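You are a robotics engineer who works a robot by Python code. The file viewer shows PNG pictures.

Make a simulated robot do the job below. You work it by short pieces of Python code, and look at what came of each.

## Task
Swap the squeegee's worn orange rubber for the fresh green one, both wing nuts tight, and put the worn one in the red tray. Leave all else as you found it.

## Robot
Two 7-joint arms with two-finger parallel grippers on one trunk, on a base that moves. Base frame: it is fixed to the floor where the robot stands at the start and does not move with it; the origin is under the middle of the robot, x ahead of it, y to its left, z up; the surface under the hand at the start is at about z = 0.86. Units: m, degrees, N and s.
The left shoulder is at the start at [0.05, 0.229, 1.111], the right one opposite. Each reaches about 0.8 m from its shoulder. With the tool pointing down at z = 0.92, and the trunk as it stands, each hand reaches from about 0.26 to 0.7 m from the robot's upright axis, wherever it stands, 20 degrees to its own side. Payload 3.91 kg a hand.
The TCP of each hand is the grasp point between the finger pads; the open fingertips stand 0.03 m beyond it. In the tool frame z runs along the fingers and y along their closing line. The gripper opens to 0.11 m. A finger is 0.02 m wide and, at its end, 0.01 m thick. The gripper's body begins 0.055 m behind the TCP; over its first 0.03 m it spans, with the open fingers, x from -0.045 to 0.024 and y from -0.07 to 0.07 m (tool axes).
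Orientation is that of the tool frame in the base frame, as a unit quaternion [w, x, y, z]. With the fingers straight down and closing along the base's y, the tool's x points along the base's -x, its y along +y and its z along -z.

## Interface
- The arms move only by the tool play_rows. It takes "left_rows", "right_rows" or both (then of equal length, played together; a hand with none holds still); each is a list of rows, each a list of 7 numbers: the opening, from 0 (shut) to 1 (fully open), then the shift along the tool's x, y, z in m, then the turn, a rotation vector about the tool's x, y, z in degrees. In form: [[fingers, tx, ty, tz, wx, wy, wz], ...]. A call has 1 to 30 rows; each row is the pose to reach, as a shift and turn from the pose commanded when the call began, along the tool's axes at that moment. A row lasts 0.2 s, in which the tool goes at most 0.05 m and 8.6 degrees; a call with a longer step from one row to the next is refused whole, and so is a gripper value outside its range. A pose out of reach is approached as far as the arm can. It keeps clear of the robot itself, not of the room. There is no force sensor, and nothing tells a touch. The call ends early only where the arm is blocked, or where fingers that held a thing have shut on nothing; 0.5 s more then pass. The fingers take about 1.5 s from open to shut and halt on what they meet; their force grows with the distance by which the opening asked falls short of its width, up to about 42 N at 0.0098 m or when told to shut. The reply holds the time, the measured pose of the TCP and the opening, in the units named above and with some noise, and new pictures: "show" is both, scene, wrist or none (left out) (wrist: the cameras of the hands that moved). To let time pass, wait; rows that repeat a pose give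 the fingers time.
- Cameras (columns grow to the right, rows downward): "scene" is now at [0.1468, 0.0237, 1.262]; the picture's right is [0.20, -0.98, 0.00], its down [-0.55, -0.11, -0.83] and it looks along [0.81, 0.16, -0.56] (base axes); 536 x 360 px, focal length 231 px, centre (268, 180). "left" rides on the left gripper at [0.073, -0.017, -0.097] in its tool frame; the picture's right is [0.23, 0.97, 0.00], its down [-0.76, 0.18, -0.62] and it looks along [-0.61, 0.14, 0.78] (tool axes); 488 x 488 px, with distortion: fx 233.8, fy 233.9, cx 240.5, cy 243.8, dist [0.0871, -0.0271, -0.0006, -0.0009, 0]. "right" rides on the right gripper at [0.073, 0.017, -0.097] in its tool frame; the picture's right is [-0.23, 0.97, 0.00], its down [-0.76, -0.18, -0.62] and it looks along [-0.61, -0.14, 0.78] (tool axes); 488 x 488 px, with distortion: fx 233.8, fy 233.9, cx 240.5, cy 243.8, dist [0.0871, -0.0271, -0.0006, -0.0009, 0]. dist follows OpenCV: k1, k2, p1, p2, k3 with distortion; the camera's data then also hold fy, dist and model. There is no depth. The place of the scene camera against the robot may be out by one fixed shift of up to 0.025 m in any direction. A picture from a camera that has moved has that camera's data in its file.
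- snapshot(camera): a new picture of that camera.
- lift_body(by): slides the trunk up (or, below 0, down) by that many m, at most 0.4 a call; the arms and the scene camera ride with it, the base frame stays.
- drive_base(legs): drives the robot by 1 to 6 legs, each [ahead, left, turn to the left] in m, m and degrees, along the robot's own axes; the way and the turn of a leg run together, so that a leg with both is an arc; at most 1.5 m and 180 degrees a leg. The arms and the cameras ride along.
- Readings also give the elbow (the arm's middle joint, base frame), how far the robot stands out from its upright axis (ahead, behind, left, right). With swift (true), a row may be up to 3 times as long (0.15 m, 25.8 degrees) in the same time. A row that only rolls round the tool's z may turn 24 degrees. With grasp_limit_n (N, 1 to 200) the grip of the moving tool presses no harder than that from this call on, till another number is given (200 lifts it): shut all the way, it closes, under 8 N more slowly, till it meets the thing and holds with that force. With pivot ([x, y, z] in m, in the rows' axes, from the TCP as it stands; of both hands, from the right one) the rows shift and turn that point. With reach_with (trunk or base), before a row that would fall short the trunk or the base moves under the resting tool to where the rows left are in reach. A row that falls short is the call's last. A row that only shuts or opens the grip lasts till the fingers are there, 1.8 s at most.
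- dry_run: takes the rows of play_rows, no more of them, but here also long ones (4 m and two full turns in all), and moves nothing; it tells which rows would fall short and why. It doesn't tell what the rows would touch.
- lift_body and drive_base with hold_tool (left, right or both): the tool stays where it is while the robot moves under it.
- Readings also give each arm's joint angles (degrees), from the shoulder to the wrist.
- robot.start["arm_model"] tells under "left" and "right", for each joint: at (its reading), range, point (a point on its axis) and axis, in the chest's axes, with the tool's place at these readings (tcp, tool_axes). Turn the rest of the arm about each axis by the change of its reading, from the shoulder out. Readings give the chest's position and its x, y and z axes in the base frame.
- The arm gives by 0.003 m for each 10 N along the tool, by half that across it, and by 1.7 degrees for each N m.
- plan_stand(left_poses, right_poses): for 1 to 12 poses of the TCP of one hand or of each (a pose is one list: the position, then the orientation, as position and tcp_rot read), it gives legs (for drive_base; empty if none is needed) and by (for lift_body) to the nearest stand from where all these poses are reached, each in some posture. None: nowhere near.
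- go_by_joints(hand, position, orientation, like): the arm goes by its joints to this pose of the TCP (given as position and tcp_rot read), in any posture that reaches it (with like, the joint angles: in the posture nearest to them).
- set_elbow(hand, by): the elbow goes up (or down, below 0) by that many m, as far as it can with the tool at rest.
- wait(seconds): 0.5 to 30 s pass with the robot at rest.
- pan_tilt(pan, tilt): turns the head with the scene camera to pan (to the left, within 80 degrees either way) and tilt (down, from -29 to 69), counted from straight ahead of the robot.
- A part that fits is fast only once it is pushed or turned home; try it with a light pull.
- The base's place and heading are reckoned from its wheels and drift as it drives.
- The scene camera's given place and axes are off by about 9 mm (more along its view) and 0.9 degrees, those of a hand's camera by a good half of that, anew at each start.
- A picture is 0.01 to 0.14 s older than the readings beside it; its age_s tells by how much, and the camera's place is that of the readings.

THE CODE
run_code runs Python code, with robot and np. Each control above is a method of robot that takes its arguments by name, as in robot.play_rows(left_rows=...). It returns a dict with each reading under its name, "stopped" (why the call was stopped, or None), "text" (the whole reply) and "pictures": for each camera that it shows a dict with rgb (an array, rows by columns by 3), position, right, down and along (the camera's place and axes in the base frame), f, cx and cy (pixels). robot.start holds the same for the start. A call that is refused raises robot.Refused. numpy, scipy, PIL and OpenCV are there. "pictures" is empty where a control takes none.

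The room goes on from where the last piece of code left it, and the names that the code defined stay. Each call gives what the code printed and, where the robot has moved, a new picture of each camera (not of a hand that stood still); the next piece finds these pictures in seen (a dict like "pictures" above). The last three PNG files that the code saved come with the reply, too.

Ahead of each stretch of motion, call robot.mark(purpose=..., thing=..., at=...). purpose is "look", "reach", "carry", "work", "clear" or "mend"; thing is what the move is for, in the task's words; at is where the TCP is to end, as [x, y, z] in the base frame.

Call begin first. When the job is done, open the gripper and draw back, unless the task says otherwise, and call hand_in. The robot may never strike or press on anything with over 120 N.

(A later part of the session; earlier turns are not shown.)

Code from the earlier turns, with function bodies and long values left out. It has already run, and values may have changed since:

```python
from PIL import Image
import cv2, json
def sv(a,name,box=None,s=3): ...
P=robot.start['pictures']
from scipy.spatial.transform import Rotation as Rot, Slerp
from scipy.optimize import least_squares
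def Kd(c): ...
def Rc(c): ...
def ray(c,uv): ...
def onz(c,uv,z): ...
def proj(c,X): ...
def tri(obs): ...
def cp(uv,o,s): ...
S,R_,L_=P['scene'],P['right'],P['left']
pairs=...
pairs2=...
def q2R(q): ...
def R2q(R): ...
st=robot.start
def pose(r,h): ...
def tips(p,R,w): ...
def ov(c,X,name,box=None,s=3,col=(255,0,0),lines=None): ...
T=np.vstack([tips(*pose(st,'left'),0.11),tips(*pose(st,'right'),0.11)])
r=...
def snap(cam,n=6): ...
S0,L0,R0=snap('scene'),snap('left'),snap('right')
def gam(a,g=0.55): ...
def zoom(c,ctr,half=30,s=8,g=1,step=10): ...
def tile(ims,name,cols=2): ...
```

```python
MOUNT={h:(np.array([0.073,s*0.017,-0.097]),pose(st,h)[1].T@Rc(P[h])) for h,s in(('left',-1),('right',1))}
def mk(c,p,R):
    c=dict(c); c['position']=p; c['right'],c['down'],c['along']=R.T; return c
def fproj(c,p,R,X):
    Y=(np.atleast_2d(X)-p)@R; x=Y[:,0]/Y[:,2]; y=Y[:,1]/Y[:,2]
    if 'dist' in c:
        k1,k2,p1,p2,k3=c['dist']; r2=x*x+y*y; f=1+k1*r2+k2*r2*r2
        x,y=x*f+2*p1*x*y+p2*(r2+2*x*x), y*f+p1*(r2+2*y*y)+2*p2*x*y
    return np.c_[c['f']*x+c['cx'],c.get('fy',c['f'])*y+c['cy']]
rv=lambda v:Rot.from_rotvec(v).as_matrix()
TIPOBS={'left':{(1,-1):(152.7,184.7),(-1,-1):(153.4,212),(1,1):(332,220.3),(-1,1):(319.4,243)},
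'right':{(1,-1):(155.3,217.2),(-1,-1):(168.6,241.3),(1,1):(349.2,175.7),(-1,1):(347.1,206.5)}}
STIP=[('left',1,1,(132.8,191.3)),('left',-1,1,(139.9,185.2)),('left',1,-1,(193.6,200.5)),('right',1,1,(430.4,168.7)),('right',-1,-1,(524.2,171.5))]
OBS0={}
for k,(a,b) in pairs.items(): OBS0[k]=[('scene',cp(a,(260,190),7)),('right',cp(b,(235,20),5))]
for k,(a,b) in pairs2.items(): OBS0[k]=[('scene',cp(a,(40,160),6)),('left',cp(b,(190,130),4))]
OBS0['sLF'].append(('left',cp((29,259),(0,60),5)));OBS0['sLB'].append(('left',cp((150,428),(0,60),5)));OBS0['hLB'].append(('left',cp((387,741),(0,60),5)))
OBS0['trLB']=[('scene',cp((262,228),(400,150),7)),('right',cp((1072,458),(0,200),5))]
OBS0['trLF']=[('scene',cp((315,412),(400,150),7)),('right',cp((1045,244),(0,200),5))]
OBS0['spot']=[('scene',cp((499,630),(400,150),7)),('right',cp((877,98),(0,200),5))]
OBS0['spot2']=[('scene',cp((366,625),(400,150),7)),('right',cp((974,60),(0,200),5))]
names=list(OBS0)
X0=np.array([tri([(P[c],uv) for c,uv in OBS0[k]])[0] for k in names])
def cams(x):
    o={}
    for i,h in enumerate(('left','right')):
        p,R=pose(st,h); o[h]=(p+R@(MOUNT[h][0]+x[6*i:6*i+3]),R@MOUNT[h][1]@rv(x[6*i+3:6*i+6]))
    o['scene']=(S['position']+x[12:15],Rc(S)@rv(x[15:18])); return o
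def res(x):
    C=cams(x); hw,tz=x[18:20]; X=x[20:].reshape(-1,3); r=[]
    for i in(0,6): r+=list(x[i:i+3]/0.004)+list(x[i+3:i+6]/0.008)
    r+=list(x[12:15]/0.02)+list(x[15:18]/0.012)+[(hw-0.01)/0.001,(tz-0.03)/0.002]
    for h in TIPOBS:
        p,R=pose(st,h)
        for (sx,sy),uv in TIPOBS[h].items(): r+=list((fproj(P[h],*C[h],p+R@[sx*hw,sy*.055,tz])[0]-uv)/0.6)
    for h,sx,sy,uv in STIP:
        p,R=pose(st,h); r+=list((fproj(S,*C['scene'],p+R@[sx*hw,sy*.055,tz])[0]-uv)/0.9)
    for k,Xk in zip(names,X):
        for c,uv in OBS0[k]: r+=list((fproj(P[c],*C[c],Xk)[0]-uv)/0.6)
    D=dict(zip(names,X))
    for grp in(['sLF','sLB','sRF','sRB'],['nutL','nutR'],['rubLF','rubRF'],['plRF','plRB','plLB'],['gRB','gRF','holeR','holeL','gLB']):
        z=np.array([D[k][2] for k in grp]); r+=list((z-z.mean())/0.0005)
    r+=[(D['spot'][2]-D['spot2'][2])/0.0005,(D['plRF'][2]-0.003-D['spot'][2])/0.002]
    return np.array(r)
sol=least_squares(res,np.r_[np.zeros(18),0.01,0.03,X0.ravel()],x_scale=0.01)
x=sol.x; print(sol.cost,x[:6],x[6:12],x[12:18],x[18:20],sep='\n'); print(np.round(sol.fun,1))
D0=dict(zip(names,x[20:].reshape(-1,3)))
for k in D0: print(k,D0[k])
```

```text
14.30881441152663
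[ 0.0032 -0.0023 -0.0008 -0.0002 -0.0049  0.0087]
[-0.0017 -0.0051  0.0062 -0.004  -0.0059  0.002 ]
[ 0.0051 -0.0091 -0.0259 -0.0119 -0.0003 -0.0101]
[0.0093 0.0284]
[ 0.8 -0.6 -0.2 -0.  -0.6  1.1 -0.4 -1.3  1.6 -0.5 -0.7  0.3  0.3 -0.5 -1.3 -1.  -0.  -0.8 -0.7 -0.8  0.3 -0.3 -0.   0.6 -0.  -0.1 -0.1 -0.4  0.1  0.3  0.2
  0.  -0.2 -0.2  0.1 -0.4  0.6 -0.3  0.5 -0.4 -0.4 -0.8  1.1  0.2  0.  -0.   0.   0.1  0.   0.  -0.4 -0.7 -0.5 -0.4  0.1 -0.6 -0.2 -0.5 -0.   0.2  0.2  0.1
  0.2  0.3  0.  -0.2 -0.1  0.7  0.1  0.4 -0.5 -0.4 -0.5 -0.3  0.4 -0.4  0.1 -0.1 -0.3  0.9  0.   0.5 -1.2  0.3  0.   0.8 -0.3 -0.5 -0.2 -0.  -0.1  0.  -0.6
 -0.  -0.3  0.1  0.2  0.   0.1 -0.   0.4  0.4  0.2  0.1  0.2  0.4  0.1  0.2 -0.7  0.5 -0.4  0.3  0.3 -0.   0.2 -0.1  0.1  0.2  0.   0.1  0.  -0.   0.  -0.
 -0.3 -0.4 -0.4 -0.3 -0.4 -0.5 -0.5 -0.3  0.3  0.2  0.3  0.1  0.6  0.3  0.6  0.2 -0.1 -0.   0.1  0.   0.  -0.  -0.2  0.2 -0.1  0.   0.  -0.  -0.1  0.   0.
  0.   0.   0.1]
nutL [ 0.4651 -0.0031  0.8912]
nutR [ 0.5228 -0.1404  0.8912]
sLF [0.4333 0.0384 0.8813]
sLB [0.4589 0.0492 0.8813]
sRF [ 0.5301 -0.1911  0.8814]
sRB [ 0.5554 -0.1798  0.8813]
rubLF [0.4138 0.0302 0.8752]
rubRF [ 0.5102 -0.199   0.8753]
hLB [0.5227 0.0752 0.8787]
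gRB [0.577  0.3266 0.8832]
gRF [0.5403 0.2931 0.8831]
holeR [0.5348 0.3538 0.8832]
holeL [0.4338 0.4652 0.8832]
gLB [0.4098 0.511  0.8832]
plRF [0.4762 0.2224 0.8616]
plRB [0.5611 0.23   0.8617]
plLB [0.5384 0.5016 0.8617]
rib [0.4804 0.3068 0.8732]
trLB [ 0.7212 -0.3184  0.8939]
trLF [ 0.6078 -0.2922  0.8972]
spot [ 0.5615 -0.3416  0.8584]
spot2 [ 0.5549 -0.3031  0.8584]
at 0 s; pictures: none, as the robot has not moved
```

```python
C=cams(x); CS,CL,CR=mk(S0,*C['scene']),mk(L0,*C['left']),mk(R0,*C['right'])
XC=x[:18].copy()
u=D0['sRF']+D0['sRB']-D0['sLF']-D0['sLB'];u[2]=0;u/=np.linalg.norm(u); n=np.array([-u[1],u[0],0]); ez=np.array([0,0,1.])
O=(D0['sRF']+D0['sRB']+D0['sLF']+D0['sLB'])/4; O[2]=0
print(O,u,n,np.degrees(np.arctan2(n[1],n[0])))
def rect(c,o,a,b,ar,br,res=0.0001,g=1,grid=0.01):
    A=np.arange(ar[0],ar[1],res);B=np.arange(br[1],br[0],-res)
    AA,BB=np.meshgrid(A,B); X=o+AA.reshape(-1,1)*a+BB.reshape(-1,1)*b
    uv=fproj(c,np.array(c['position']),Rc(c),X).reshape(len(B),len(A),2).astype(np.float32)-0.5
    im=cv2.remap(gam(c['rgb'],g),uv[...,0],uv[...,1],cv2.INTER_CUBIC)
    for t in np.arange(np.ceil(ar[0]/grid),ar[1]/grid):
        xx=int(round((t*grid-ar[0])/res)); cv2.line(im,(xx,0),(xx,8),(255,0,0),1); cv2.putText(im,'%d'%round(t*grid*1000),(xx-10,20),0,0.38,(255,0,0),1)
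        for s in np.arange(np.ceil(br[0]/grid),br[1]/grid):
            yy=int(round((br[1]-s*grid)/res)); im[max(yy-1,0):yy+1,max(xx-1,0):xx+1]=(255,0,0)
    for s in np.arange(np.ceil(br[0]/grid),br[1]/grid):
        yy=int(round((br[1]-s*grid)/res)); cv2.line(im,(0,yy),(8,yy),(255,0,0),1); cv2.putText(im,'%d'%round(s*grid*1000),(10,yy+4),0,0.38,(255,0,0),1)
    return im
Image.fromarray(rect(CL,O-0.125*u,n,ez,(-0.045,0.095),(0.845,0.90),grid=0.005)).save('a.png')
Image.fromarray(rect(CS,O+ez*0.88,u,n,(-0.15,0.15),(-0.06,0.11),res=0.00025)).save('b.png')
Image.fromarray(rect(CS,ez*0.859,np.array([0,-1.,0]),np.array([1.,0,0]),(-0.7,0.7),(0.25,1.0),res=0.001,grid=0.05)).save('c.png')
```

```text
[ 0.4944 -0.0708  0.    ] [ 0.3885 -0.9215  0.    ] [0.9215 0.3885 0.    ] 22.859962153384448
at 0 s; pictures: a.png, b.png, c.png
```

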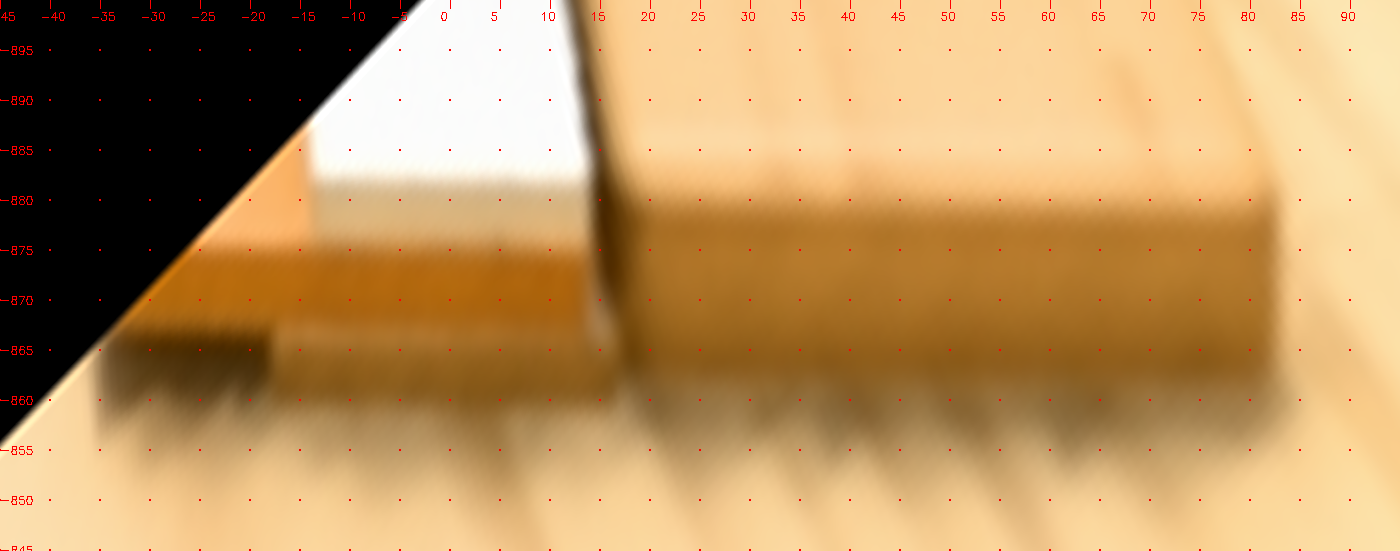

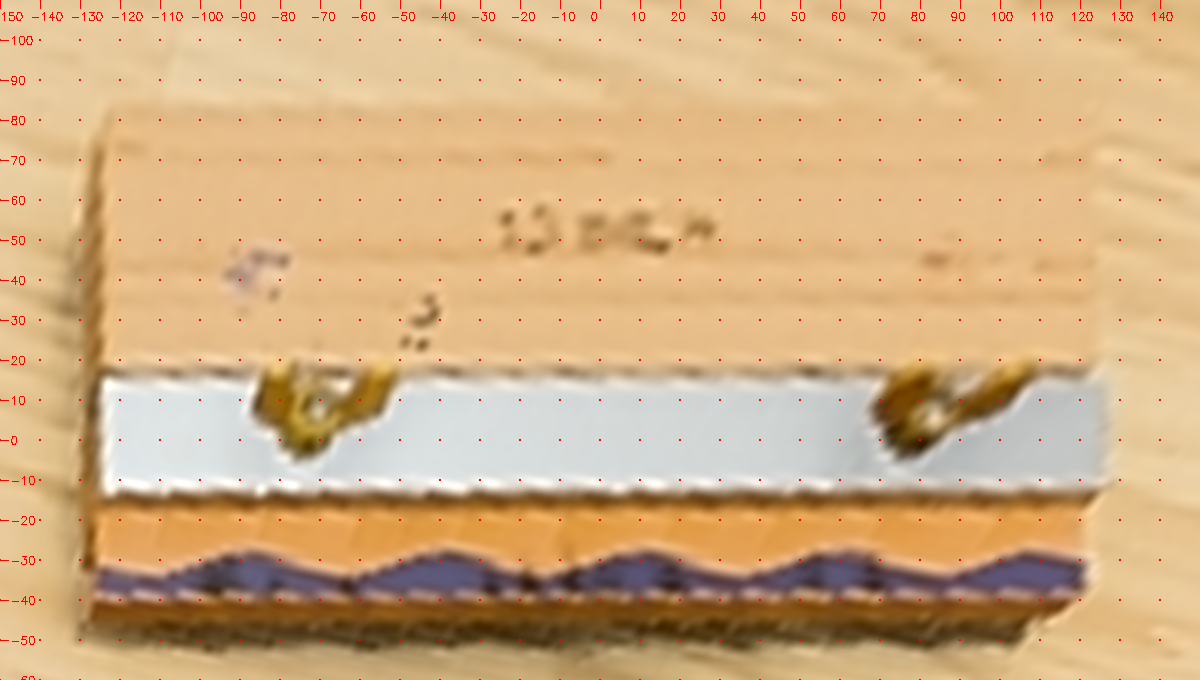

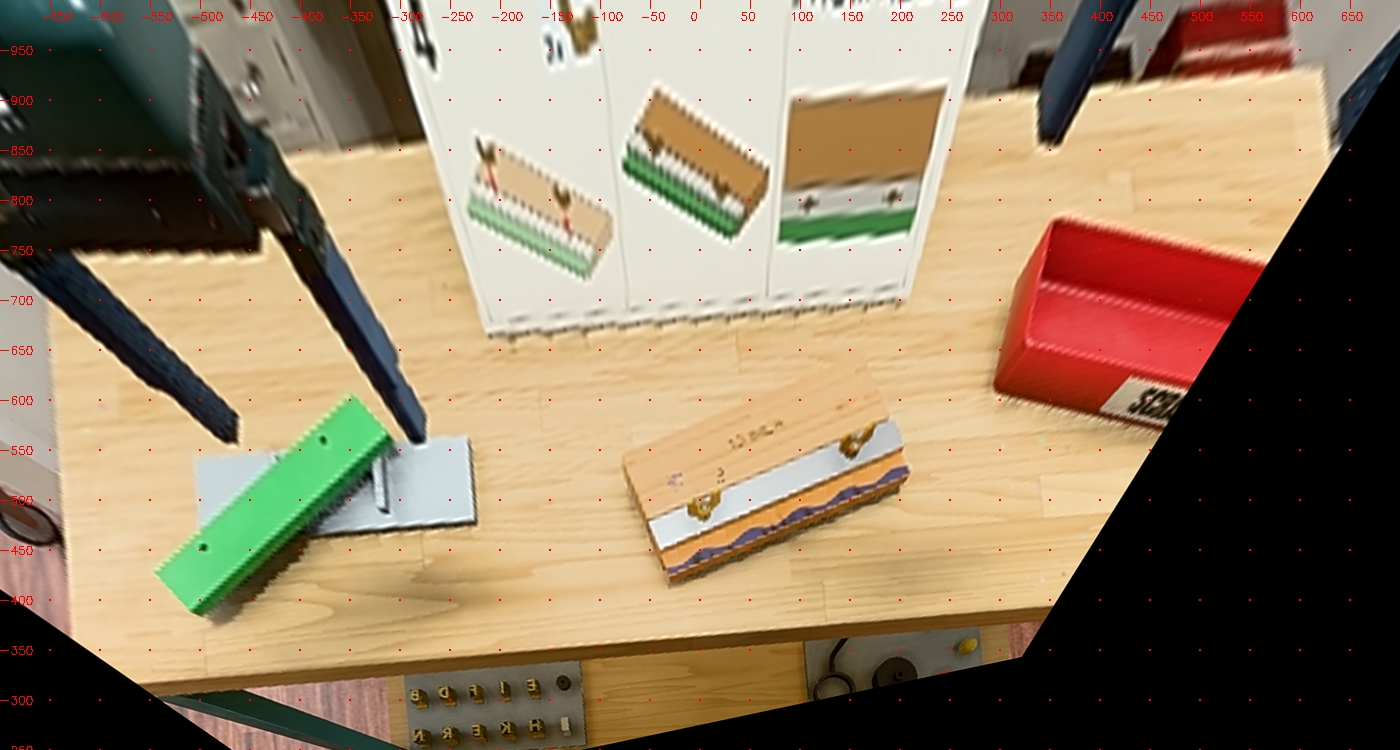

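```python
tile([rect(CR,O+ez*0.896+s*0.075*u,u,n,(-0.03,0.03),(-0.025,0.025),res=0.0001,grid=0.005) for s in(-1,1)]+[rect(CS,O+s*0.075*u,u,ez,(-0.03,0.03),(0.87,0.91),res=0.0001,grid=0.005) for s in(-1,1)],'a.png')
RD=np.diag([-1.,1,-1])
def RZ(a): return rv([0,0,np.radians(a)])
def RT(psi,lean=0,axis=None):
    R=RZ(psi)@RD
    return R if not lean else rv(np.radians(lean)*np.array(axis))@R
AM=st['arm_model']
def fk(h,q,rd=None):
    m=AM[h]; R=np.eye(3); t=np.zeros(3); pts=[]
    for i in range(7):
        a=np.array(m['axis'][i]);a/=np.linalg.norm(a); p=np.array(m['point'][i]); pts.append(R@p+t)
        Ri=rv(a*np.radians(q[i]-m['at'][i])); t=R@(p-Ri@p)+t; R=R@Ri
    ch=np.array((rd or st)['chest position'])
    return R@np.array(m['tcp'])+t+ch,R@np.array(m['tool_axes']).T,np.array(pts)+ch
CMD={h:[pose(st,h)[0].copy(),pose(st,h)[1].copy(),0.11] for h in('left','right')}
for h in CMD:
    CMD[h][0]=(pose(st,h)[0]+P[h]['position']-pose(st,h)[1]@MOUNT[h][0]+fk(h,AM[h]['at'])[0])/3
print(CMD)
def torows(h,poses):
    p0,R0,_=CMD[h]
    return [[float(np.clip(w/0.11,0,1))]+[float(v) for v in R0.T@(p-p0)]+[float(v) for v in np.degrees(Rot.from_matrix(R0.T@R).as_rotvec())] for p,R,w in poses]
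def dry(**kw):
    r=robot.dry_run(**{h+'_rows':torows(h,v) for h,v in kw.items()}); print(r['text']); return r
PSI=22.9; TZ=0.029
nR=O+0.075*u; nL=O-0.075*u
Rp=RT(PSI,-25,n); print(Rp[:,2]@u)
tipL=O-0.108*u+0.05*n+ez*0.885
rr=[(nR+ez*z,RT(a),0.05) for z,a in((1.02,-75),(0.96,-157),(0.915,-157),(0.915,-100),(0.915,-40),(0.915,23))]
ll=[(tipL-TZ*Rp[:,2]+ez*z,Rp,0) for z in(0.08,0.03,0,0,0,0)]
dry(left=ll,right=rr)
```

```text
{'left': [array([0.4208, 0.2468, 1.0235]), array([[-1.   , -0.002,  0.   ],
       [-0.002,  1.   ,  0.   ],
       [-0.   ,  0.   , -1.   ]]), 0.11], 'right': [array([ 0.4411, -0.19  ,  1.1153]), array([[-1.   ,  0.002,  0.   ],
       [ 0.002,  1.   ,  0.   ],
       [ 0.   ,  0.   , -1.   ]]), 0.11]}
0.42261826174069944
every row is in reach
at 0 s; pictures: scene, a.png
```

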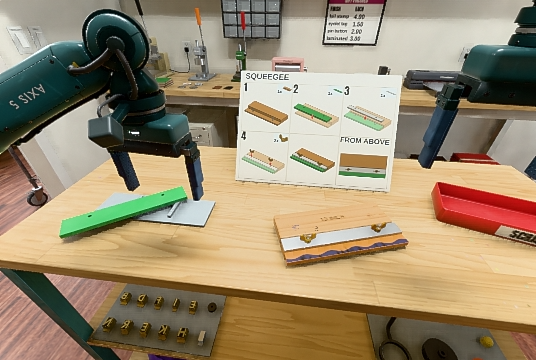

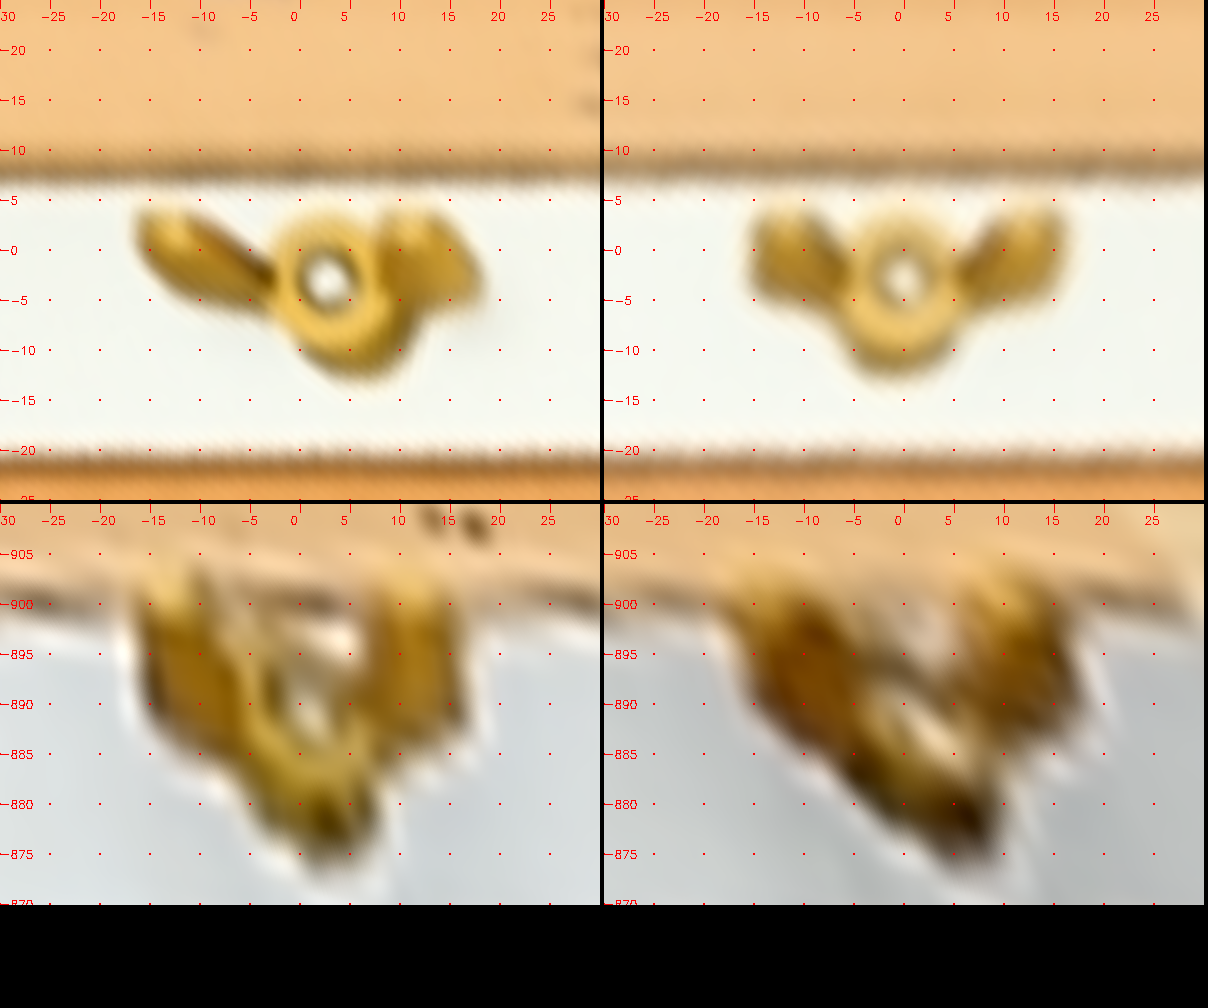

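```python
from scipy.interpolate import PchipInterpolator, CubicHermiteSpline
def herm(t,y):
    y=np.array(y,float); d=PchipInterpolator(t,y).derivative()(t); d[0]=(y[1]-y[0])/(t[1]-t[0])*0.3; d[-1]=(y[-1]-y[-2])/(t[-1]-t[-2])*0.2
    return CubicHermiteSpline(t,y,d)
def traj(h,keys,start=None):
    s=start or CMD[h]; K=[(0,s[0],s[1],s[2])]+list(keys); t=[k[0] for k in K]
    fp=herm(t,[k[1] for k in K]); Rs=Rot.from_matrix([k[2] for k in K])
    a=np.r_[0,np.cumsum([(Rs[i].inv()*Rs[i+1]).magnitude()+1e-6 for i in range(len(K)-1)])]
    fa=herm(t,a); sl=Slerp(a,Rs)
    return [(fp(i),sl(float(np.clip(fa(i),0,a[-1]))).as_matrix(),float(np.interp(i,t,[k[3] for k in K]))) for i in range(1,t[-1]+1)]
LOG=[]; LAST=st
def play(quiet=False,**kw):
    global LAST
    H={h:kw.pop(h) for h in('left','right') if h in kw}
    r=robot.play_rows(**{h+'_rows':torows(h,v) for h,v in H.items()},**kw)
    for h,v in H.items(): CMD[h]=[v[-1][0].copy(),v[-1][1].copy(),v[-1][2]]
    LAST=r; LOG.append(({h:[CMD[h][0].copy(),CMD[h][1].copy(),CMD[h][2]] for h in CMD},{k:v for k,v in r.items() if k!='pictures'}))
    if r['stopped']: print('STOPPED',r['text']); raise RuntimeError('stopped')
    if not quiet: rep(r)
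    return r
def rep(r):
    for h in('left','right'):
        p,R=pose(r,h); print(h[0],'t',r['time'],'p',p,'err mm',np.round((p-CMD[h][0])*1000,1),'deg',np.round(np.degrees(Rot.from_matrix(R@CMD[h][1].T).as_rotvec()),2),'w',r[h+'_grip_width'],'q',r[h+'_joint angles'])
FR=[]
def frame(tag,cams_=('left','right','scene'),nn=5):
    f={'tag':tag,'rd':{k:v for k,v in LAST.items() if k!='pictures'},'cmd':{h:[CMD[h][0].copy(),CMD[h][1].copy(),CMD[h][2]] for h in CMD}}
    for c in cams_: f[c]=snap(c,nn)
    FR.append(f); return f
FR.append({'tag':'start','rd':st,'cmd':{h:[CMD[h][0].copy(),CMD[h][1].copy(),CMD[h][2]] for h in CMD},'left':L0,'right':R0,'scene':S0})
robot.mark(purpose='reach',thing='right wing nut, and the squeegee handle to steady it',at=[float(v) for v in nR+ez*0.915])
Rm=RT(16,-16,n)
r=play(right=traj('right',[(14,nR+np.array([-0.02,-0.012,1.005]),RT(-78),0.08)]),left=traj('left',[(14,np.array([0.46,0.13,0.98]),Rm,0.05)]))
print(r['text']); f=frame('a1')
```

```text
l t 3.3 p [0.4589 0.1284 0.981 ] err mm [-1.1 -1.6  1. ] deg [ 0.15  0.2  -0.12] w 0.05 q [78.8, 42.0, -67.1, 106.9, -92.4, 91.3, -101.1]
r t 3.3 p [ 0.5038 -0.1535  1.0057] err mm [ 0.2 -1.6  0.7] deg [-0.02  0.16  0.09] w 0.0798 q [102.9, 33.6, -94.2, 87.8, -79.3, 93.5, -48.0]
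time: 3.3
left_position: [0.4589, 0.1284, 0.981]
left_tcp_rot: [0.034, -0.137, 0.981, -0.133]
left_grip_width: 0.05
left_joint angles: [78.8, 42.0, -67.1, 106.9, -92.4, 91.3, -101.1]
left_elbow: [0.2891, 0.4212, 1.0777]
right_position: [0.5038, -0.1535, 1.0057]
right_tcp_rot: [-0.001, 0.629, 0.778, -0.001]
right_grip_width: 0.0798
right_joint angles: [102.9, 33.6, -94.2, 87.8, -79.3, 93.5, -48.0]
right_elbow: [0.3125, -0.3812, 1.1749]
left joints allow a turn about the tool's z of: [70.0, -270.0]
right joints allow a turn about the tool's z of: [220.0, -120.0]
trunk travel left (down, up): [-0.331, 0.172]
robot x, y, heading: [-0.002, 0.0015, -0.1]
stands out: [0.564, 0.295, 0.492, 0.448]
chest position: [0.0003, -0.0006, 1.116]
chest axes: [[1.0, 0.0, 0.0], [0.0, 1.0, 0.0], [0.0, 0.0, 1.0]]
head pan, tilt: [11.4, 34.0]
at 3 s; pictures: scene, right, left
```

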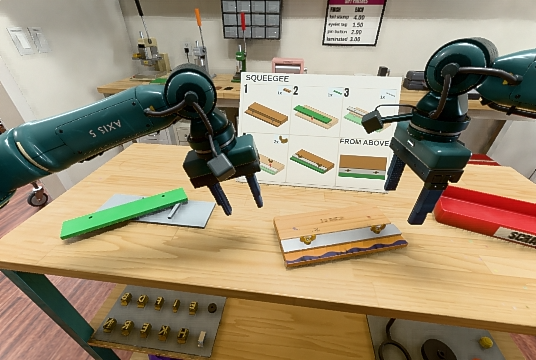

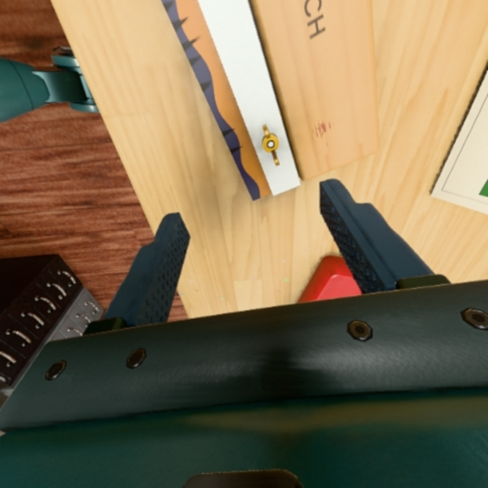

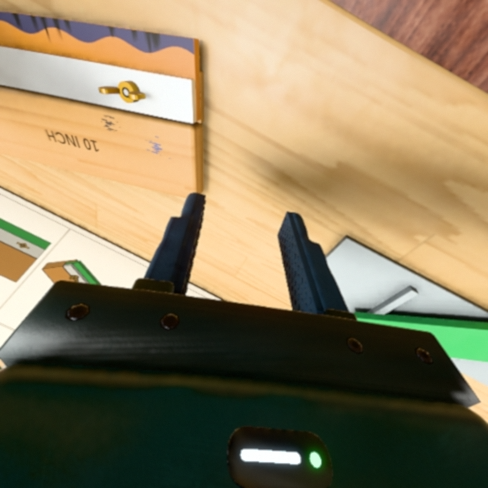

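```python
r=play(right=traj('right',[(14,nR+ez*0.952,RT(-157.1),0.05)]),left=traj('left',[(14,tipL-TZ*Rp[:,2]+ez*0.022,Rp,0.0)]))
f=frame('a2')
```

```text
l t 6.6 p [0.4939 0.059  0.9343] err mm [ 0.1 -0.4  1. ] deg [ 0.14 -0.01 -0.08] w 0.0 q [74.0, 33.5, -70.1, 99.8, -99.7, 77.9, -94.6]
r t 6.6 p [ 0.5237 -0.1392  0.952 ] err mm [0.1 0.7 0. ] deg [ 0.07  0.25 -0.06] w 0.0499 q [101.0, 29.6, -101.1, 83.0, -79.6, 85.8, 29.3]
at 7 s; pictures: scene, right, left
```

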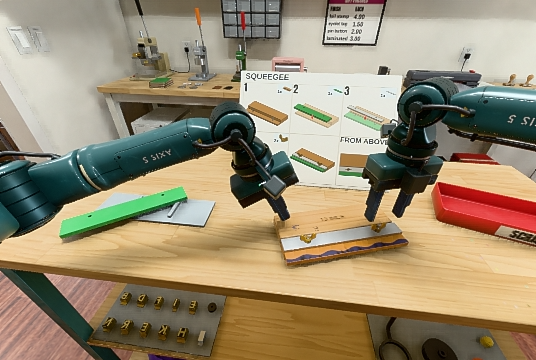

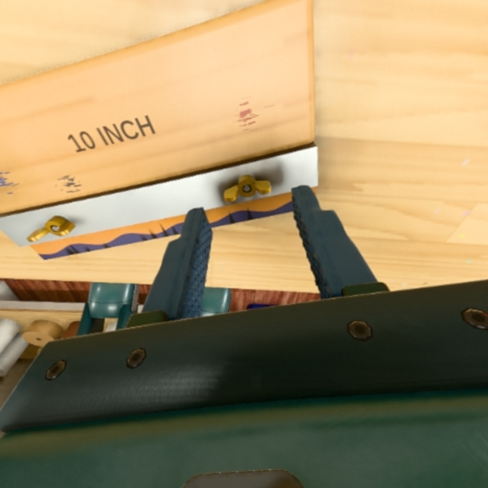

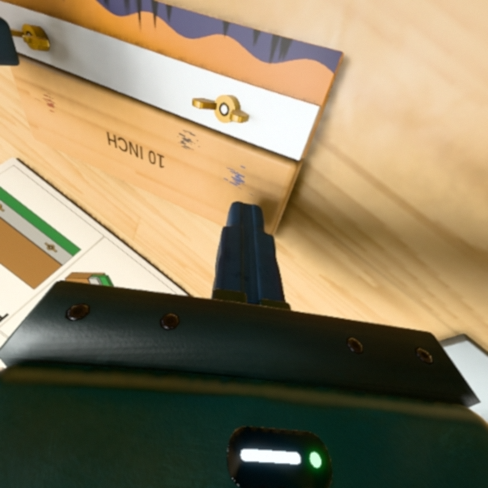

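```python
def tpose(f,h):
    # best estimate of the tool pose from the TCP reading and the camera's given pose
    p,R=pose(f['rd'],h)
    if h in f:
        R2=Rc(f[h])@MOUNT[h][1].T; R=Rot.from_matrix([R,R2]).mean().as_matrix()
        p=(p+f[h]['position']-R2@MOUNT[h][0])/2
    return p,R
for f in FR:
    for h in('left','right'):
        p,R=pose(f['rd'],h); print(f['tag'],h,R.T@(f[h]['position']-p),np.degrees(Rot.from_matrix(MOUNT[h][1].T@R.T@Rc(f[h])).as_rotvec()),(fk(h,f['rd'][h+'_joint angles'],f['rd'])[0]-p)*1000,(f[h]['position']-Rc(f[h])@MOUNT[h][1].T@MOUNT[h][0]-f['cmd'][h][0])*1000)
    print(f['scene']['position'],f['scene']['along'],f['rd']['chest position'])
def cam(f,h):
    if h=='scene': return mk(f[h],f[h]['position']+XC[12:15],Rc(f[h])@rv(XC[15:18]))
    i=0 if h=='left' else 6; p,R=f.get(h+'_fit') or tpose(f,h)
    return mk(f[h],p+R@(MOUNT[h][0]+XC[i:i+3]),R@MOUNT[h][1]@rv(XC[i+3:i+6]))
def patches(c,pts,half=14,s=10,g=1,step=5):
    out=[]
    for k,X in pts.items():
        uv=proj(c,X)[0]
        if 0<uv[0]<c['rgb'].shape[1] and 0<uv[1]<c['rgb'].shape[0]:
            im=zoom(c,uv,half,s,g,step); x0,y0=int(round(uv[0]-half)),int(round(uv[1]-half))
            cv2.drawMarker(im,(int((uv[0]-x0)*s),int((uv[1]-y0)*s)),(0,160,255),cv2.MARKER_CROSS,9,1); cv2.putText(im,k+' %d,%d'%(x0,y0),(40,2*half*s-6),0,0.5,(0,0,255),1); out.append(im)
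    return out
pts={k:D0[k] for k in('nutL','nutR','sLF','sLB','sRF','sRB','rubLF','rubRF','spot2','plRF')}
tile(patches(cam(FR[1],'right'),pts)+patches(cam(FR[2],'right'),pts),'a.png',4)
tile(patches(cam(FR[1],'left'),pts)+patches(cam(FR[2],'left'),pts),'b.png',4)
def tipd(f,h):
    p,R=tpose(f,h);w=f['rd'][h+'_grip_width']; return {'t%d'%sy:p+R@[0,sy*w/2,TZ] for sy in(-1,1)}
tile(sum([patches(cam(FR[i],h),tipd(FR[i],h),22,8,.7) for i,h in((1,'right'),(2,'right'),(1,'left'))],[]),'c.png',3)
```

```text
start left [ 0.0725 -0.0151 -0.0966] [ 0.  0. -0.] [-0.2306  1.4912 -0.2122] [ 0.3772  0.8306 -0.2333]
start right [ 0.0713  0.0175 -0.0982] [ 0. -0.  0.] [0.4318 0.0882 0.6946] [0.9439 0.336  0.6667]
[0.1468 0.0237 1.262 ] [ 0.8127  0.1643 -0.5591] [-0.0004, 0.0006, 1.1114]
a1 left [ 0.0726 -0.0157 -0.097 ] [-0.0585  0.0774 -0.0425] [ 0.3439  0.037  -0.8659] [-1.018  -0.0608  0.697 ]
a1 right [ 0.0731  0.0181 -0.0955] [-0.0595 -0.0691 -0.0882] [ 0.1037 -0.2061  0.3552] [ 1.1817 -1.3428 -0.695 ]
[0.1468 0.0237 1.2659] [ 0.8126  0.1644 -0.5591] [0.0003, -0.0006, 1.116]
a2 left [ 0.0718 -0.0162 -0.097 ] [-0.0622 -0.0524 -0.0331] [-0.9308  1.5384 -1.2099] [1.0611 0.7314 0.8389]
a2 right [ 0.0736  0.017  -0.0978] [ 0.0341 -0.0972 -0.0669] [-0.9385 -0.0763 -0.8031] [0.6689 1.1812 0.7609]
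[0.1468 0.0238 1.2622] [ 0.8126  0.1643 -0.5591] [-0.0008, 0.0015, 1.1108]
at 7 s; pictures: a.png, b.png, c.png
```

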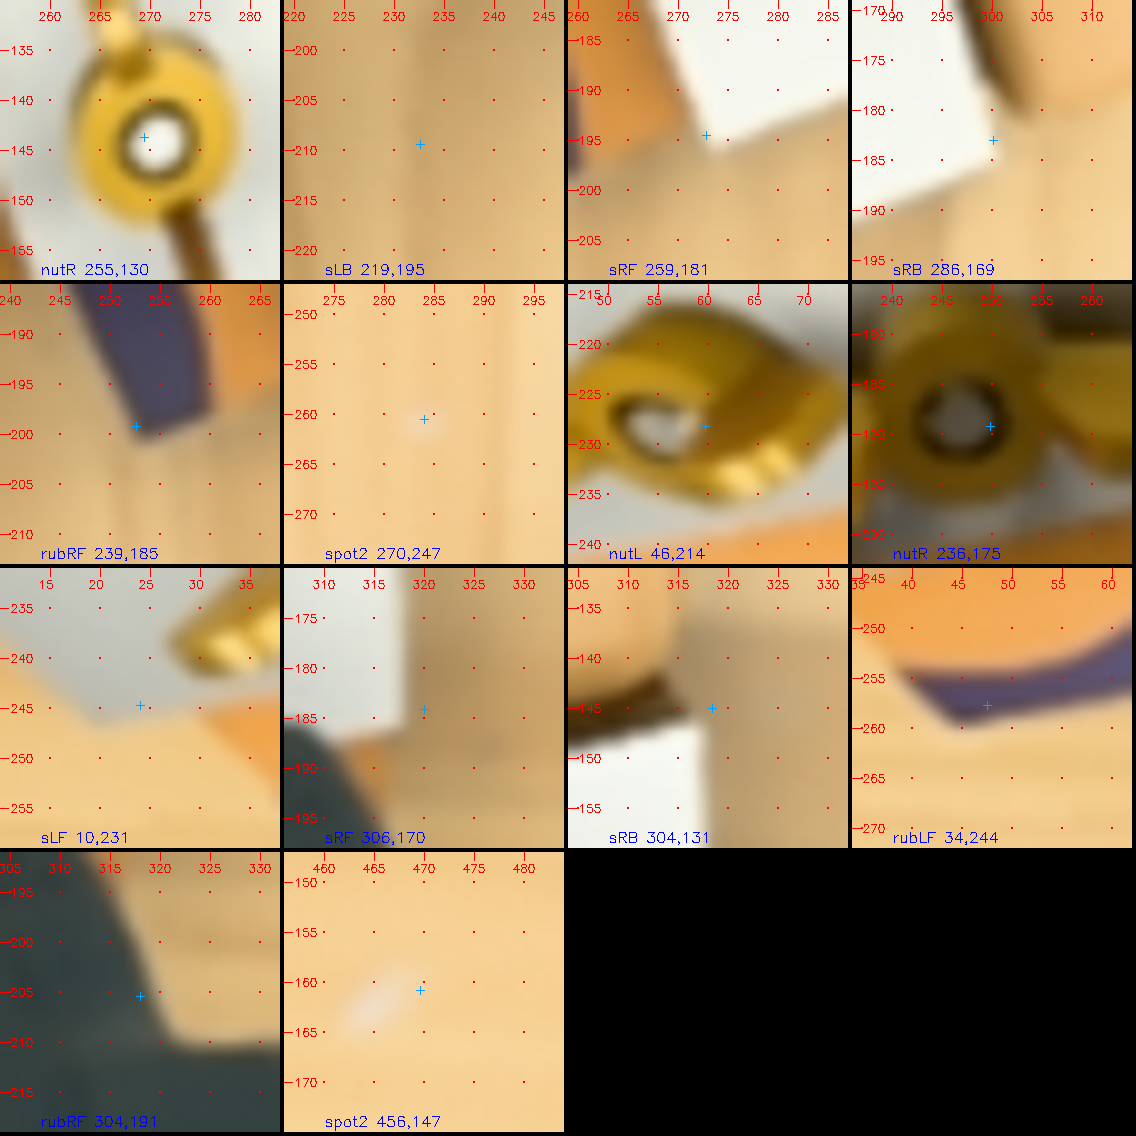

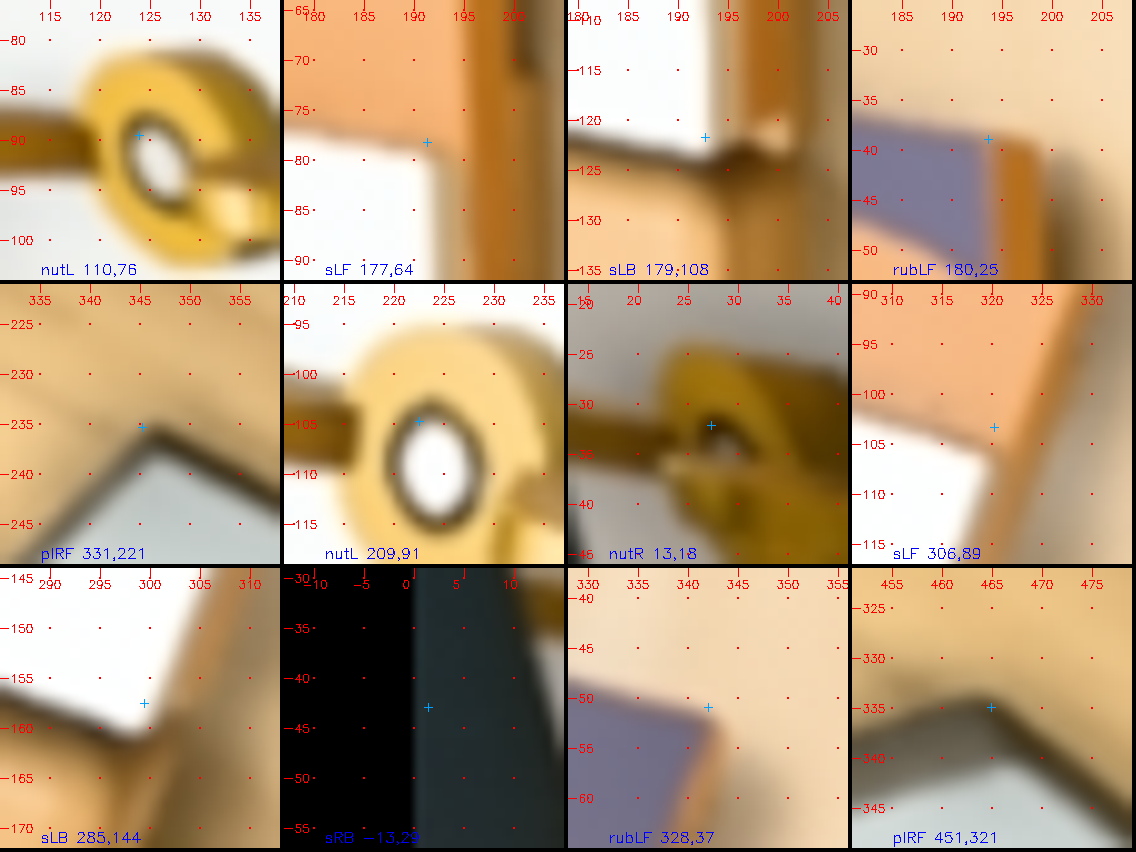

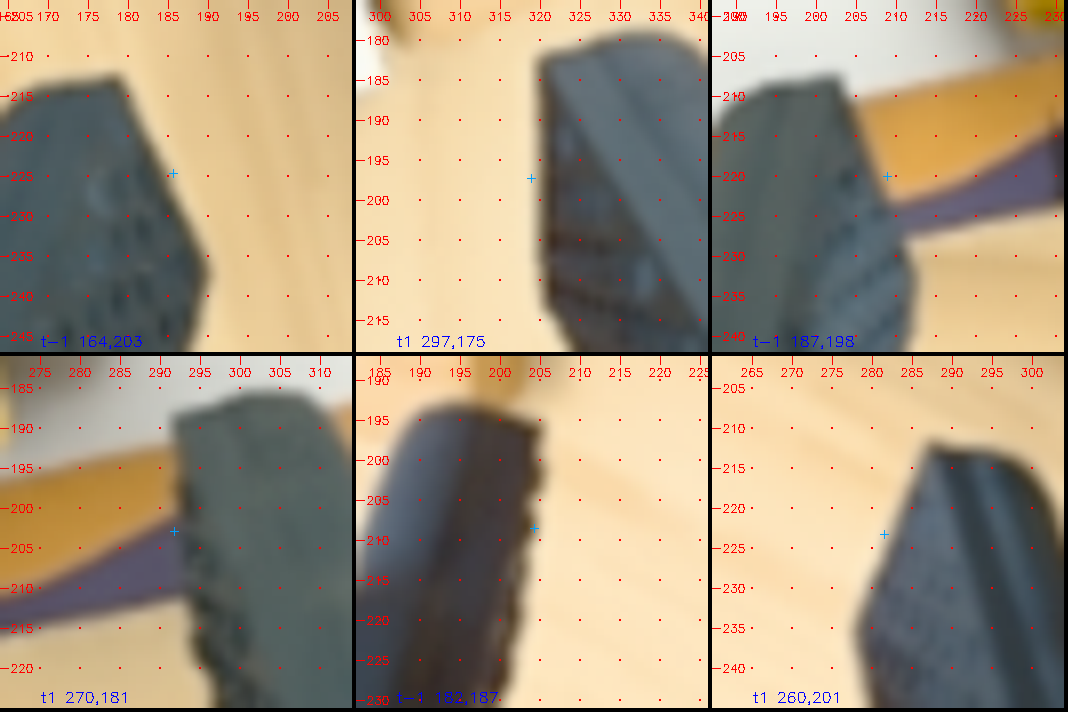

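```python
OBS=[(0,c,k,uv,0.8) for k in OBS0 for c,uv in OBS0[k] if k not in('nutL','nutR')]
def add(i,c,s=0.4,**kw):
    for k,uv in kw.items(): OBS.append((i,c,k,uv,s*(2 if k.startswith('spot') else 1)))
add(0,'right',0.6,nutL=(411.3,105.5),nutR=(292.6,182.2))
add(1,'right',nutR=(270.8,144.1),sRF=(273.7,196.4),sRB=(300.8,185.2),rubRF=(252.9,200.8),spot2=(283.5,260.8))
add(2,'right',nutL=(54.7,228.4),nutR=(247.0,188.6),sLF=(19.7,247.0),sRF=(317.9,185.9),sRB=(317.6,146.2),rubLF=(44.8,260.1),spot2=(465.4,161.8))
add(1,'left',nutL=(126.0,92.1),sLF=(191.9,79.3),sLB=(193.4,124.0),rubLF=(194.0,38.8),plRF=(346.8,237.2))
add(2,'left',nutL=(224.0,109.2),sLF=(319.9,106.3),sLB=(299.2,160.8),rubLF=(343.0,51.9),plRF=(467.0,339.9))
TO=[(h,0.11,sx,sy,uv) for h in TIPOBS for (sx,sy),uv in TIPOBS[h].items()]
TO+=[('right',.08,1,-1,(179.2,212.3)),('right',.08,-1,-1,(190.5,237.3)),('right',.08,1,1,(319.7,181.9)),('right',.08,-1,1,(320.5,212)),('right',.05,1,-1,(203.3,207.2)),('right',.05,-1,-1,(213,232.8)),('right',.05,1,1,(291.6,188.3)),('right',.05,-1,1,(294,217.3)),('left',.05,1,-1,(205.7,195.3)),('left',.05,1,1,(286.8,211.5)),('left',.05,-1,1,(277.7,235.3))]
D=dict(D0)
GRP=[['sLF','sLB','sRF','sRB'],['nutL','nutR'],['rubLF','rubRF'],['plRF','plRB','plLB'],['gRB','gRF','holeR','holeL','gLB'],['spot','spot2']]
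def BA(verbose=True):
    global XC,D,TIP
    nm=sorted({o[2] for o in OBS}); fr=sorted({(o[0],o[1]) for o in OBS if o[1]!='scene'}); TP={k:tpose(FR[k[0]],k[1]) for k in fr}
    def un(x):
        T={k:(TP[k][0]+x[21+6*j:24+6*j],rv(x[24+6*j:27+6*j])@TP[k][1]) for j,k in enumerate(fr)}
        return T,dict(zip(nm,x[21+6*len(fr):].reshape(-1,3)))
    def res(x,show=False):
        T,X=un(x); hw,tz,dw=x[18:21]; r=[]
        M={h:(MOUNT[h][0]+x[i:i+3],MOUNT[h][1]@rv(x[i+3:i+6])) for h,i in(('left',0),('right',6))}
        for i in(0,6): r+=list(x[i:i+3]/0.004)+list(x[i+3:i+6]/0.008)
        r+=list(x[12:15]/0.02)+list(x[15:18]/0.012)+[(hw-0.01)/0.001,(tz-0.03)/0.002,dw/0.001]
        for j in range(len(fr)): r+=list(x[21+6*j:24+6*j]/0.0005)+list(x[24+6*j:27+6*j]/0.0012)
        for h,w,sx,sy,uv in TO: r+=list((fproj(P[h],*M[h],np.array([sx*hw,sy*(w/2+dw),tz]))[0]-uv)/0.7)
        for h,sx,sy,uv in STIP:
            p,R=T[(0,h)]; r+=list((fproj(S,S['position']+x[12:15],Rc(S)@rv(x[15:18]),p+R@[sx*hw,sy*.055,tz])[0]-uv)/0.9)
        for i,c,k,uv,s in OBS:
            if c=='scene': cp_,cR=FR[i][c]['position']+x[12:15],Rc(FR[i][c])@rv(x[15:18])
            else: p,R=T[(i,c)]; cp_,cR=p+R@M[c][0],R@M[c][1]
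            e=fproj(P[c],cp_,cR,X[k])[0]-uv; r+=list(e/s)
            if show and np.linalg.norm(e)>2*s: print('big',i,c,k,e)
        for g in GRP:
            z=np.array([X[k][2] for k in g]); r+=list((z-z.mean())/0.0002)
        return np.array(r)
    s=least_squares(res,np.r_[XC,0.0095,0.029,0,np.zeros(6*len(fr)),np.ravel([D[k] for k in nm])],x_scale=0.01,loss='soft_l1',f_scale=2)
    res(s.x,True); T,X=un(s.x); XC=s.x[:18].copy(); TIP=s.x[18:21].copy(); D.update(X)
    for (i,h),v in T.items(): FR[i][h+'_fit']=v; verbose and print(i,h,'fit-cmd',(v[0]-FR[i]['cmd'][h][0])*1000,'fit-read',(v[0]-TP[(i,h)][0])*1000)
    sd=np.sqrt(np.diag(np.linalg.inv(s.jac.T@s.jac))); print('cost',s.cost,'\n',XC.reshape(3,6),TIP,'\nsd',sd[:21]*1000)
BA()
for k in D: print(k,D[k])
```

```text
0 left fit-cmd [ 0.1222 -0.2313  0.2523] fit-read [-0.0221 -0.089   0.2856]
0 right fit-cmd [0.4206 0.13   0.2379] fit-read [0.3097 0.021  0.1712]
1 left fit-cmd [-0.9945 -0.8901  0.7297] fit-read [ 0.0645 -0.0597 -0.1188]
1 right fit-cmd [ 0.4908 -0.7381 -0.2878] fit-read [-0.2199  0.7205 -0.2902]
2 left fit-cmd [0.513  0.2358 0.9232] fit-read [-0.0776  0.0792 -0.0048]
2 right fit-cmd [0.3555 0.3268 0.3523] fit-read [-0.0488 -0.6266 -0.0282]
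cost 20.55346076102365 
 [[ 0.0046 -0.0023 -0.0017 -0.0042 -0.007   0.005 ]
 [-0.0011 -0.0057  0.0051 -0.0024 -0.0013  0.0018]
 [ 0.0044 -0.0088 -0.0262 -0.0076 -0.0008 -0.0114]] [0.0094 0.0286 0.0006] 
sd [0.7454 0.5651 1.4077 4.358  3.3274 2.3963 0.6294 0.3419 1.4929 3.0997 2.2999 1.7643 1.5589 1.7511 2.2578 4.7527 3.1412 2.0648 0.1181 1.3346 0.1985]
nutL [ 0.4655 -0.0011  0.8928]
nutR [ 0.5238 -0.1387  0.8927]
sLF [0.4331 0.0393 0.8841]
sLB [0.459  0.0503 0.8842]
sRF [ 0.5303 -0.19    0.8842]
sRB [ 0.5559 -0.1792  0.8842]
rubLF [0.4131 0.0307 0.8777]
rubRF [ 0.5104 -0.1981  0.8777]
hLB [0.5222 0.0762 0.8817]
gRB [0.5764 0.3269 0.8854]
gRF [0.5398 0.2934 0.8854]
holeR [0.5341 0.3539 0.8854]
holeL [0.4329 0.4641 0.8854]
gLB [0.4089 0.5093 0.8854]
plRF [0.4749 0.2229 0.8661]
plRB [0.559  0.2302 0.8661]
plLB [0.5356 0.4985 0.8661]
rib [0.48   0.307  0.8751]
trLB [ 0.7185 -0.3152  0.8982]
trLF [ 0.6073 -0.2902  0.9   ]
spot [ 0.5623 -0.3402  0.8599]
spot2 [ 0.555  -0.3013  0.8598]
at 7 s; pictures: none, as the robot has not moved
```

```python
TZ=0.0286; ZS=0.8842
u=D['sRF']+D['sRB']-D['sLF']-D['sLB'];u[2]=0;u/=np.linalg.norm(u); n=np.array([-u[1],u[0],0])
O=(D['nutL']+D['nutR'])/2; O[2]=0; PSI=np.degrees(np.arctan2(n[1],n[0])); print(O,PSI)
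nR=D['nutR']*[1,1,0]; nL=D['nutL']*[1,1,0]
Rp=RT(PSI,-25,n); tipL=O-0.108*u+0.05*n+ez*0.8825
OFF={'left':np.array([0,-0.0002,0.0007]),'right':np.array([0.0003,0.0002,0.0002])}
r=play(right=traj('right',[(7,nR+ez*0.9156-OFF['right'],RT(PSI-180),0.044)]),left=traj('left',[(4,tipL-TZ*Rp[:,2]+ez*0.006,Rp,0.0),(7,tipL-TZ*Rp[:,2],Rp,0.0)]))
f=frame('a3')
sv(f['right']['rgb'],'a.png',(180,150,320,260),7)
```

```text
[ 0.4946 -0.0699  0.    ] 22.94105976788723
l t 8.4 p [0.4936 0.0596 0.9153] err mm [-0.3 -0.5  6.9] deg [-0.29 -0.31 -0.08] w 0.0 q [71.9, 34.0, -71.0, 99.7, -101.3, 75.5, -95.3]
r t 8.4 p [ 0.5245 -0.1385  0.9165] err mm [1.  0.4 1.1] deg [-0.02  0.11  0.02] w 0.0441 q [97.5, 29.2, -102.5, 83.0, -82.2, 82.3, 29.6]
at 8 s; pictures: scene, right, left, a.png
```

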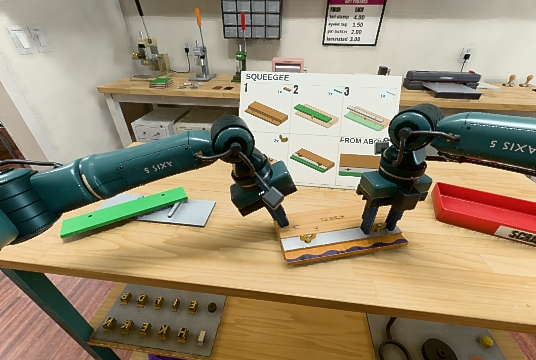

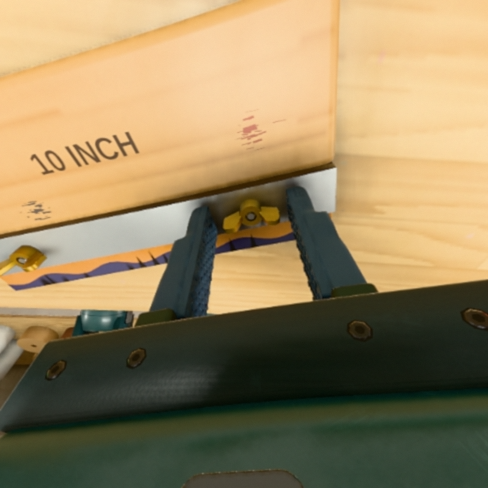

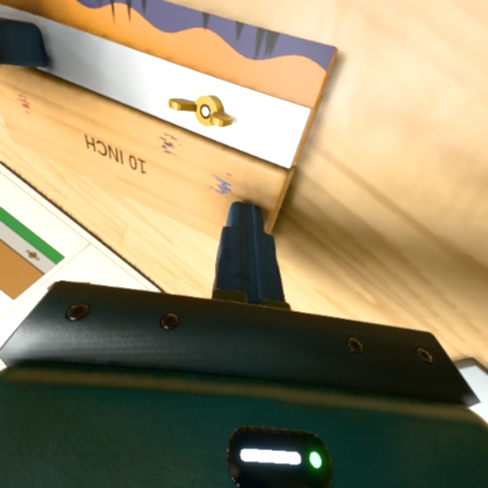

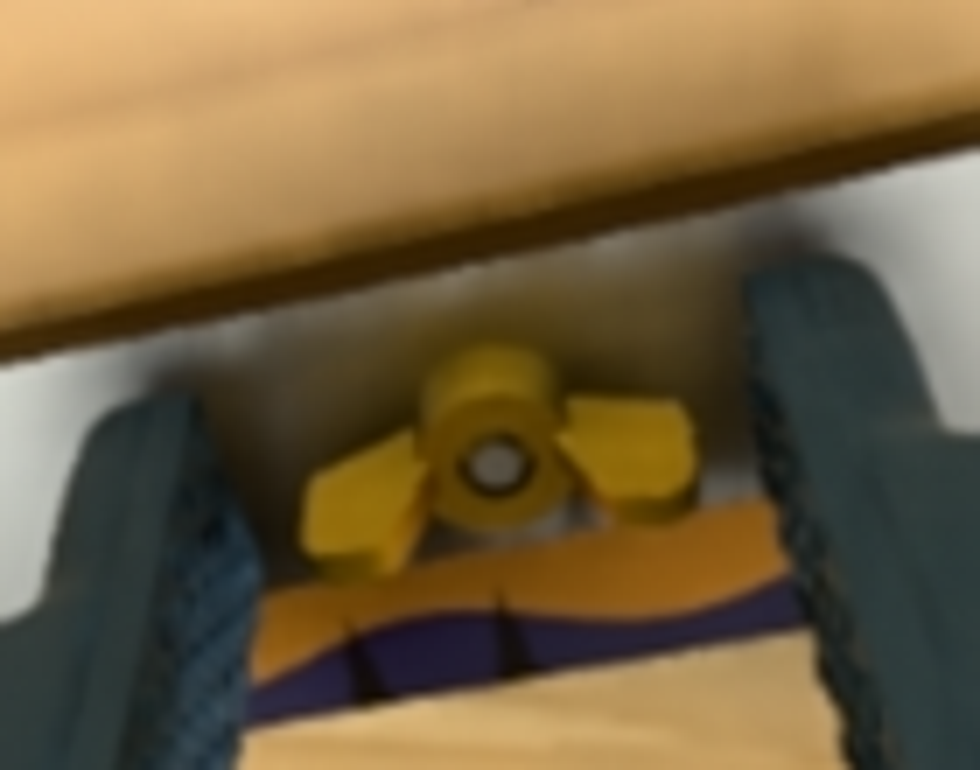

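```python
def tcam(c,h):
    i=0 if h=='left' else 6; return mk(c,MOUNT[h][0]+XC[i:i+3],MOUNT[h][1]@rv(XC[i+3:i+6]))
def onpl(c,uv,p0,nrm):
    o,r=ray(c,uv); return o+r*((np.array(p0)-o)@nrm)/(r@nrm)
ex,ey=np.eye(3)[:2]
tc=tcam(f['right'],'right'); print(onz(tc,(250.9,216.0),0.0233),onpl(tc,(250.9,216.0),np.zeros(3),ex), tpose(f,'right')[0])
def side(c,h,g=0.8,res=0.0001,yr=0.028,zr=(-0.048,-0.005)): return rect(tcam(c,h),np.zeros(3),ey,-ez,(-yr,yr),zr,res=res,g=g,grid=0.005)
pts={k:D[k] for k in('nutL','nutR','sLF','sLB','sRF','sRB','rubLF','rubRF')}
tile(patches(cam(f,'right'),pts)+patches(cam(f,'left'),pts),'a.png',4)
tile([side(f['right'],'right')],'b.png',1)
```

```text
[0.0006 0.0008 0.0233] [0.     0.0007 0.0243] [ 0.5239 -0.1386  0.9165]
at 8 s; pictures: a.png, b.png
```

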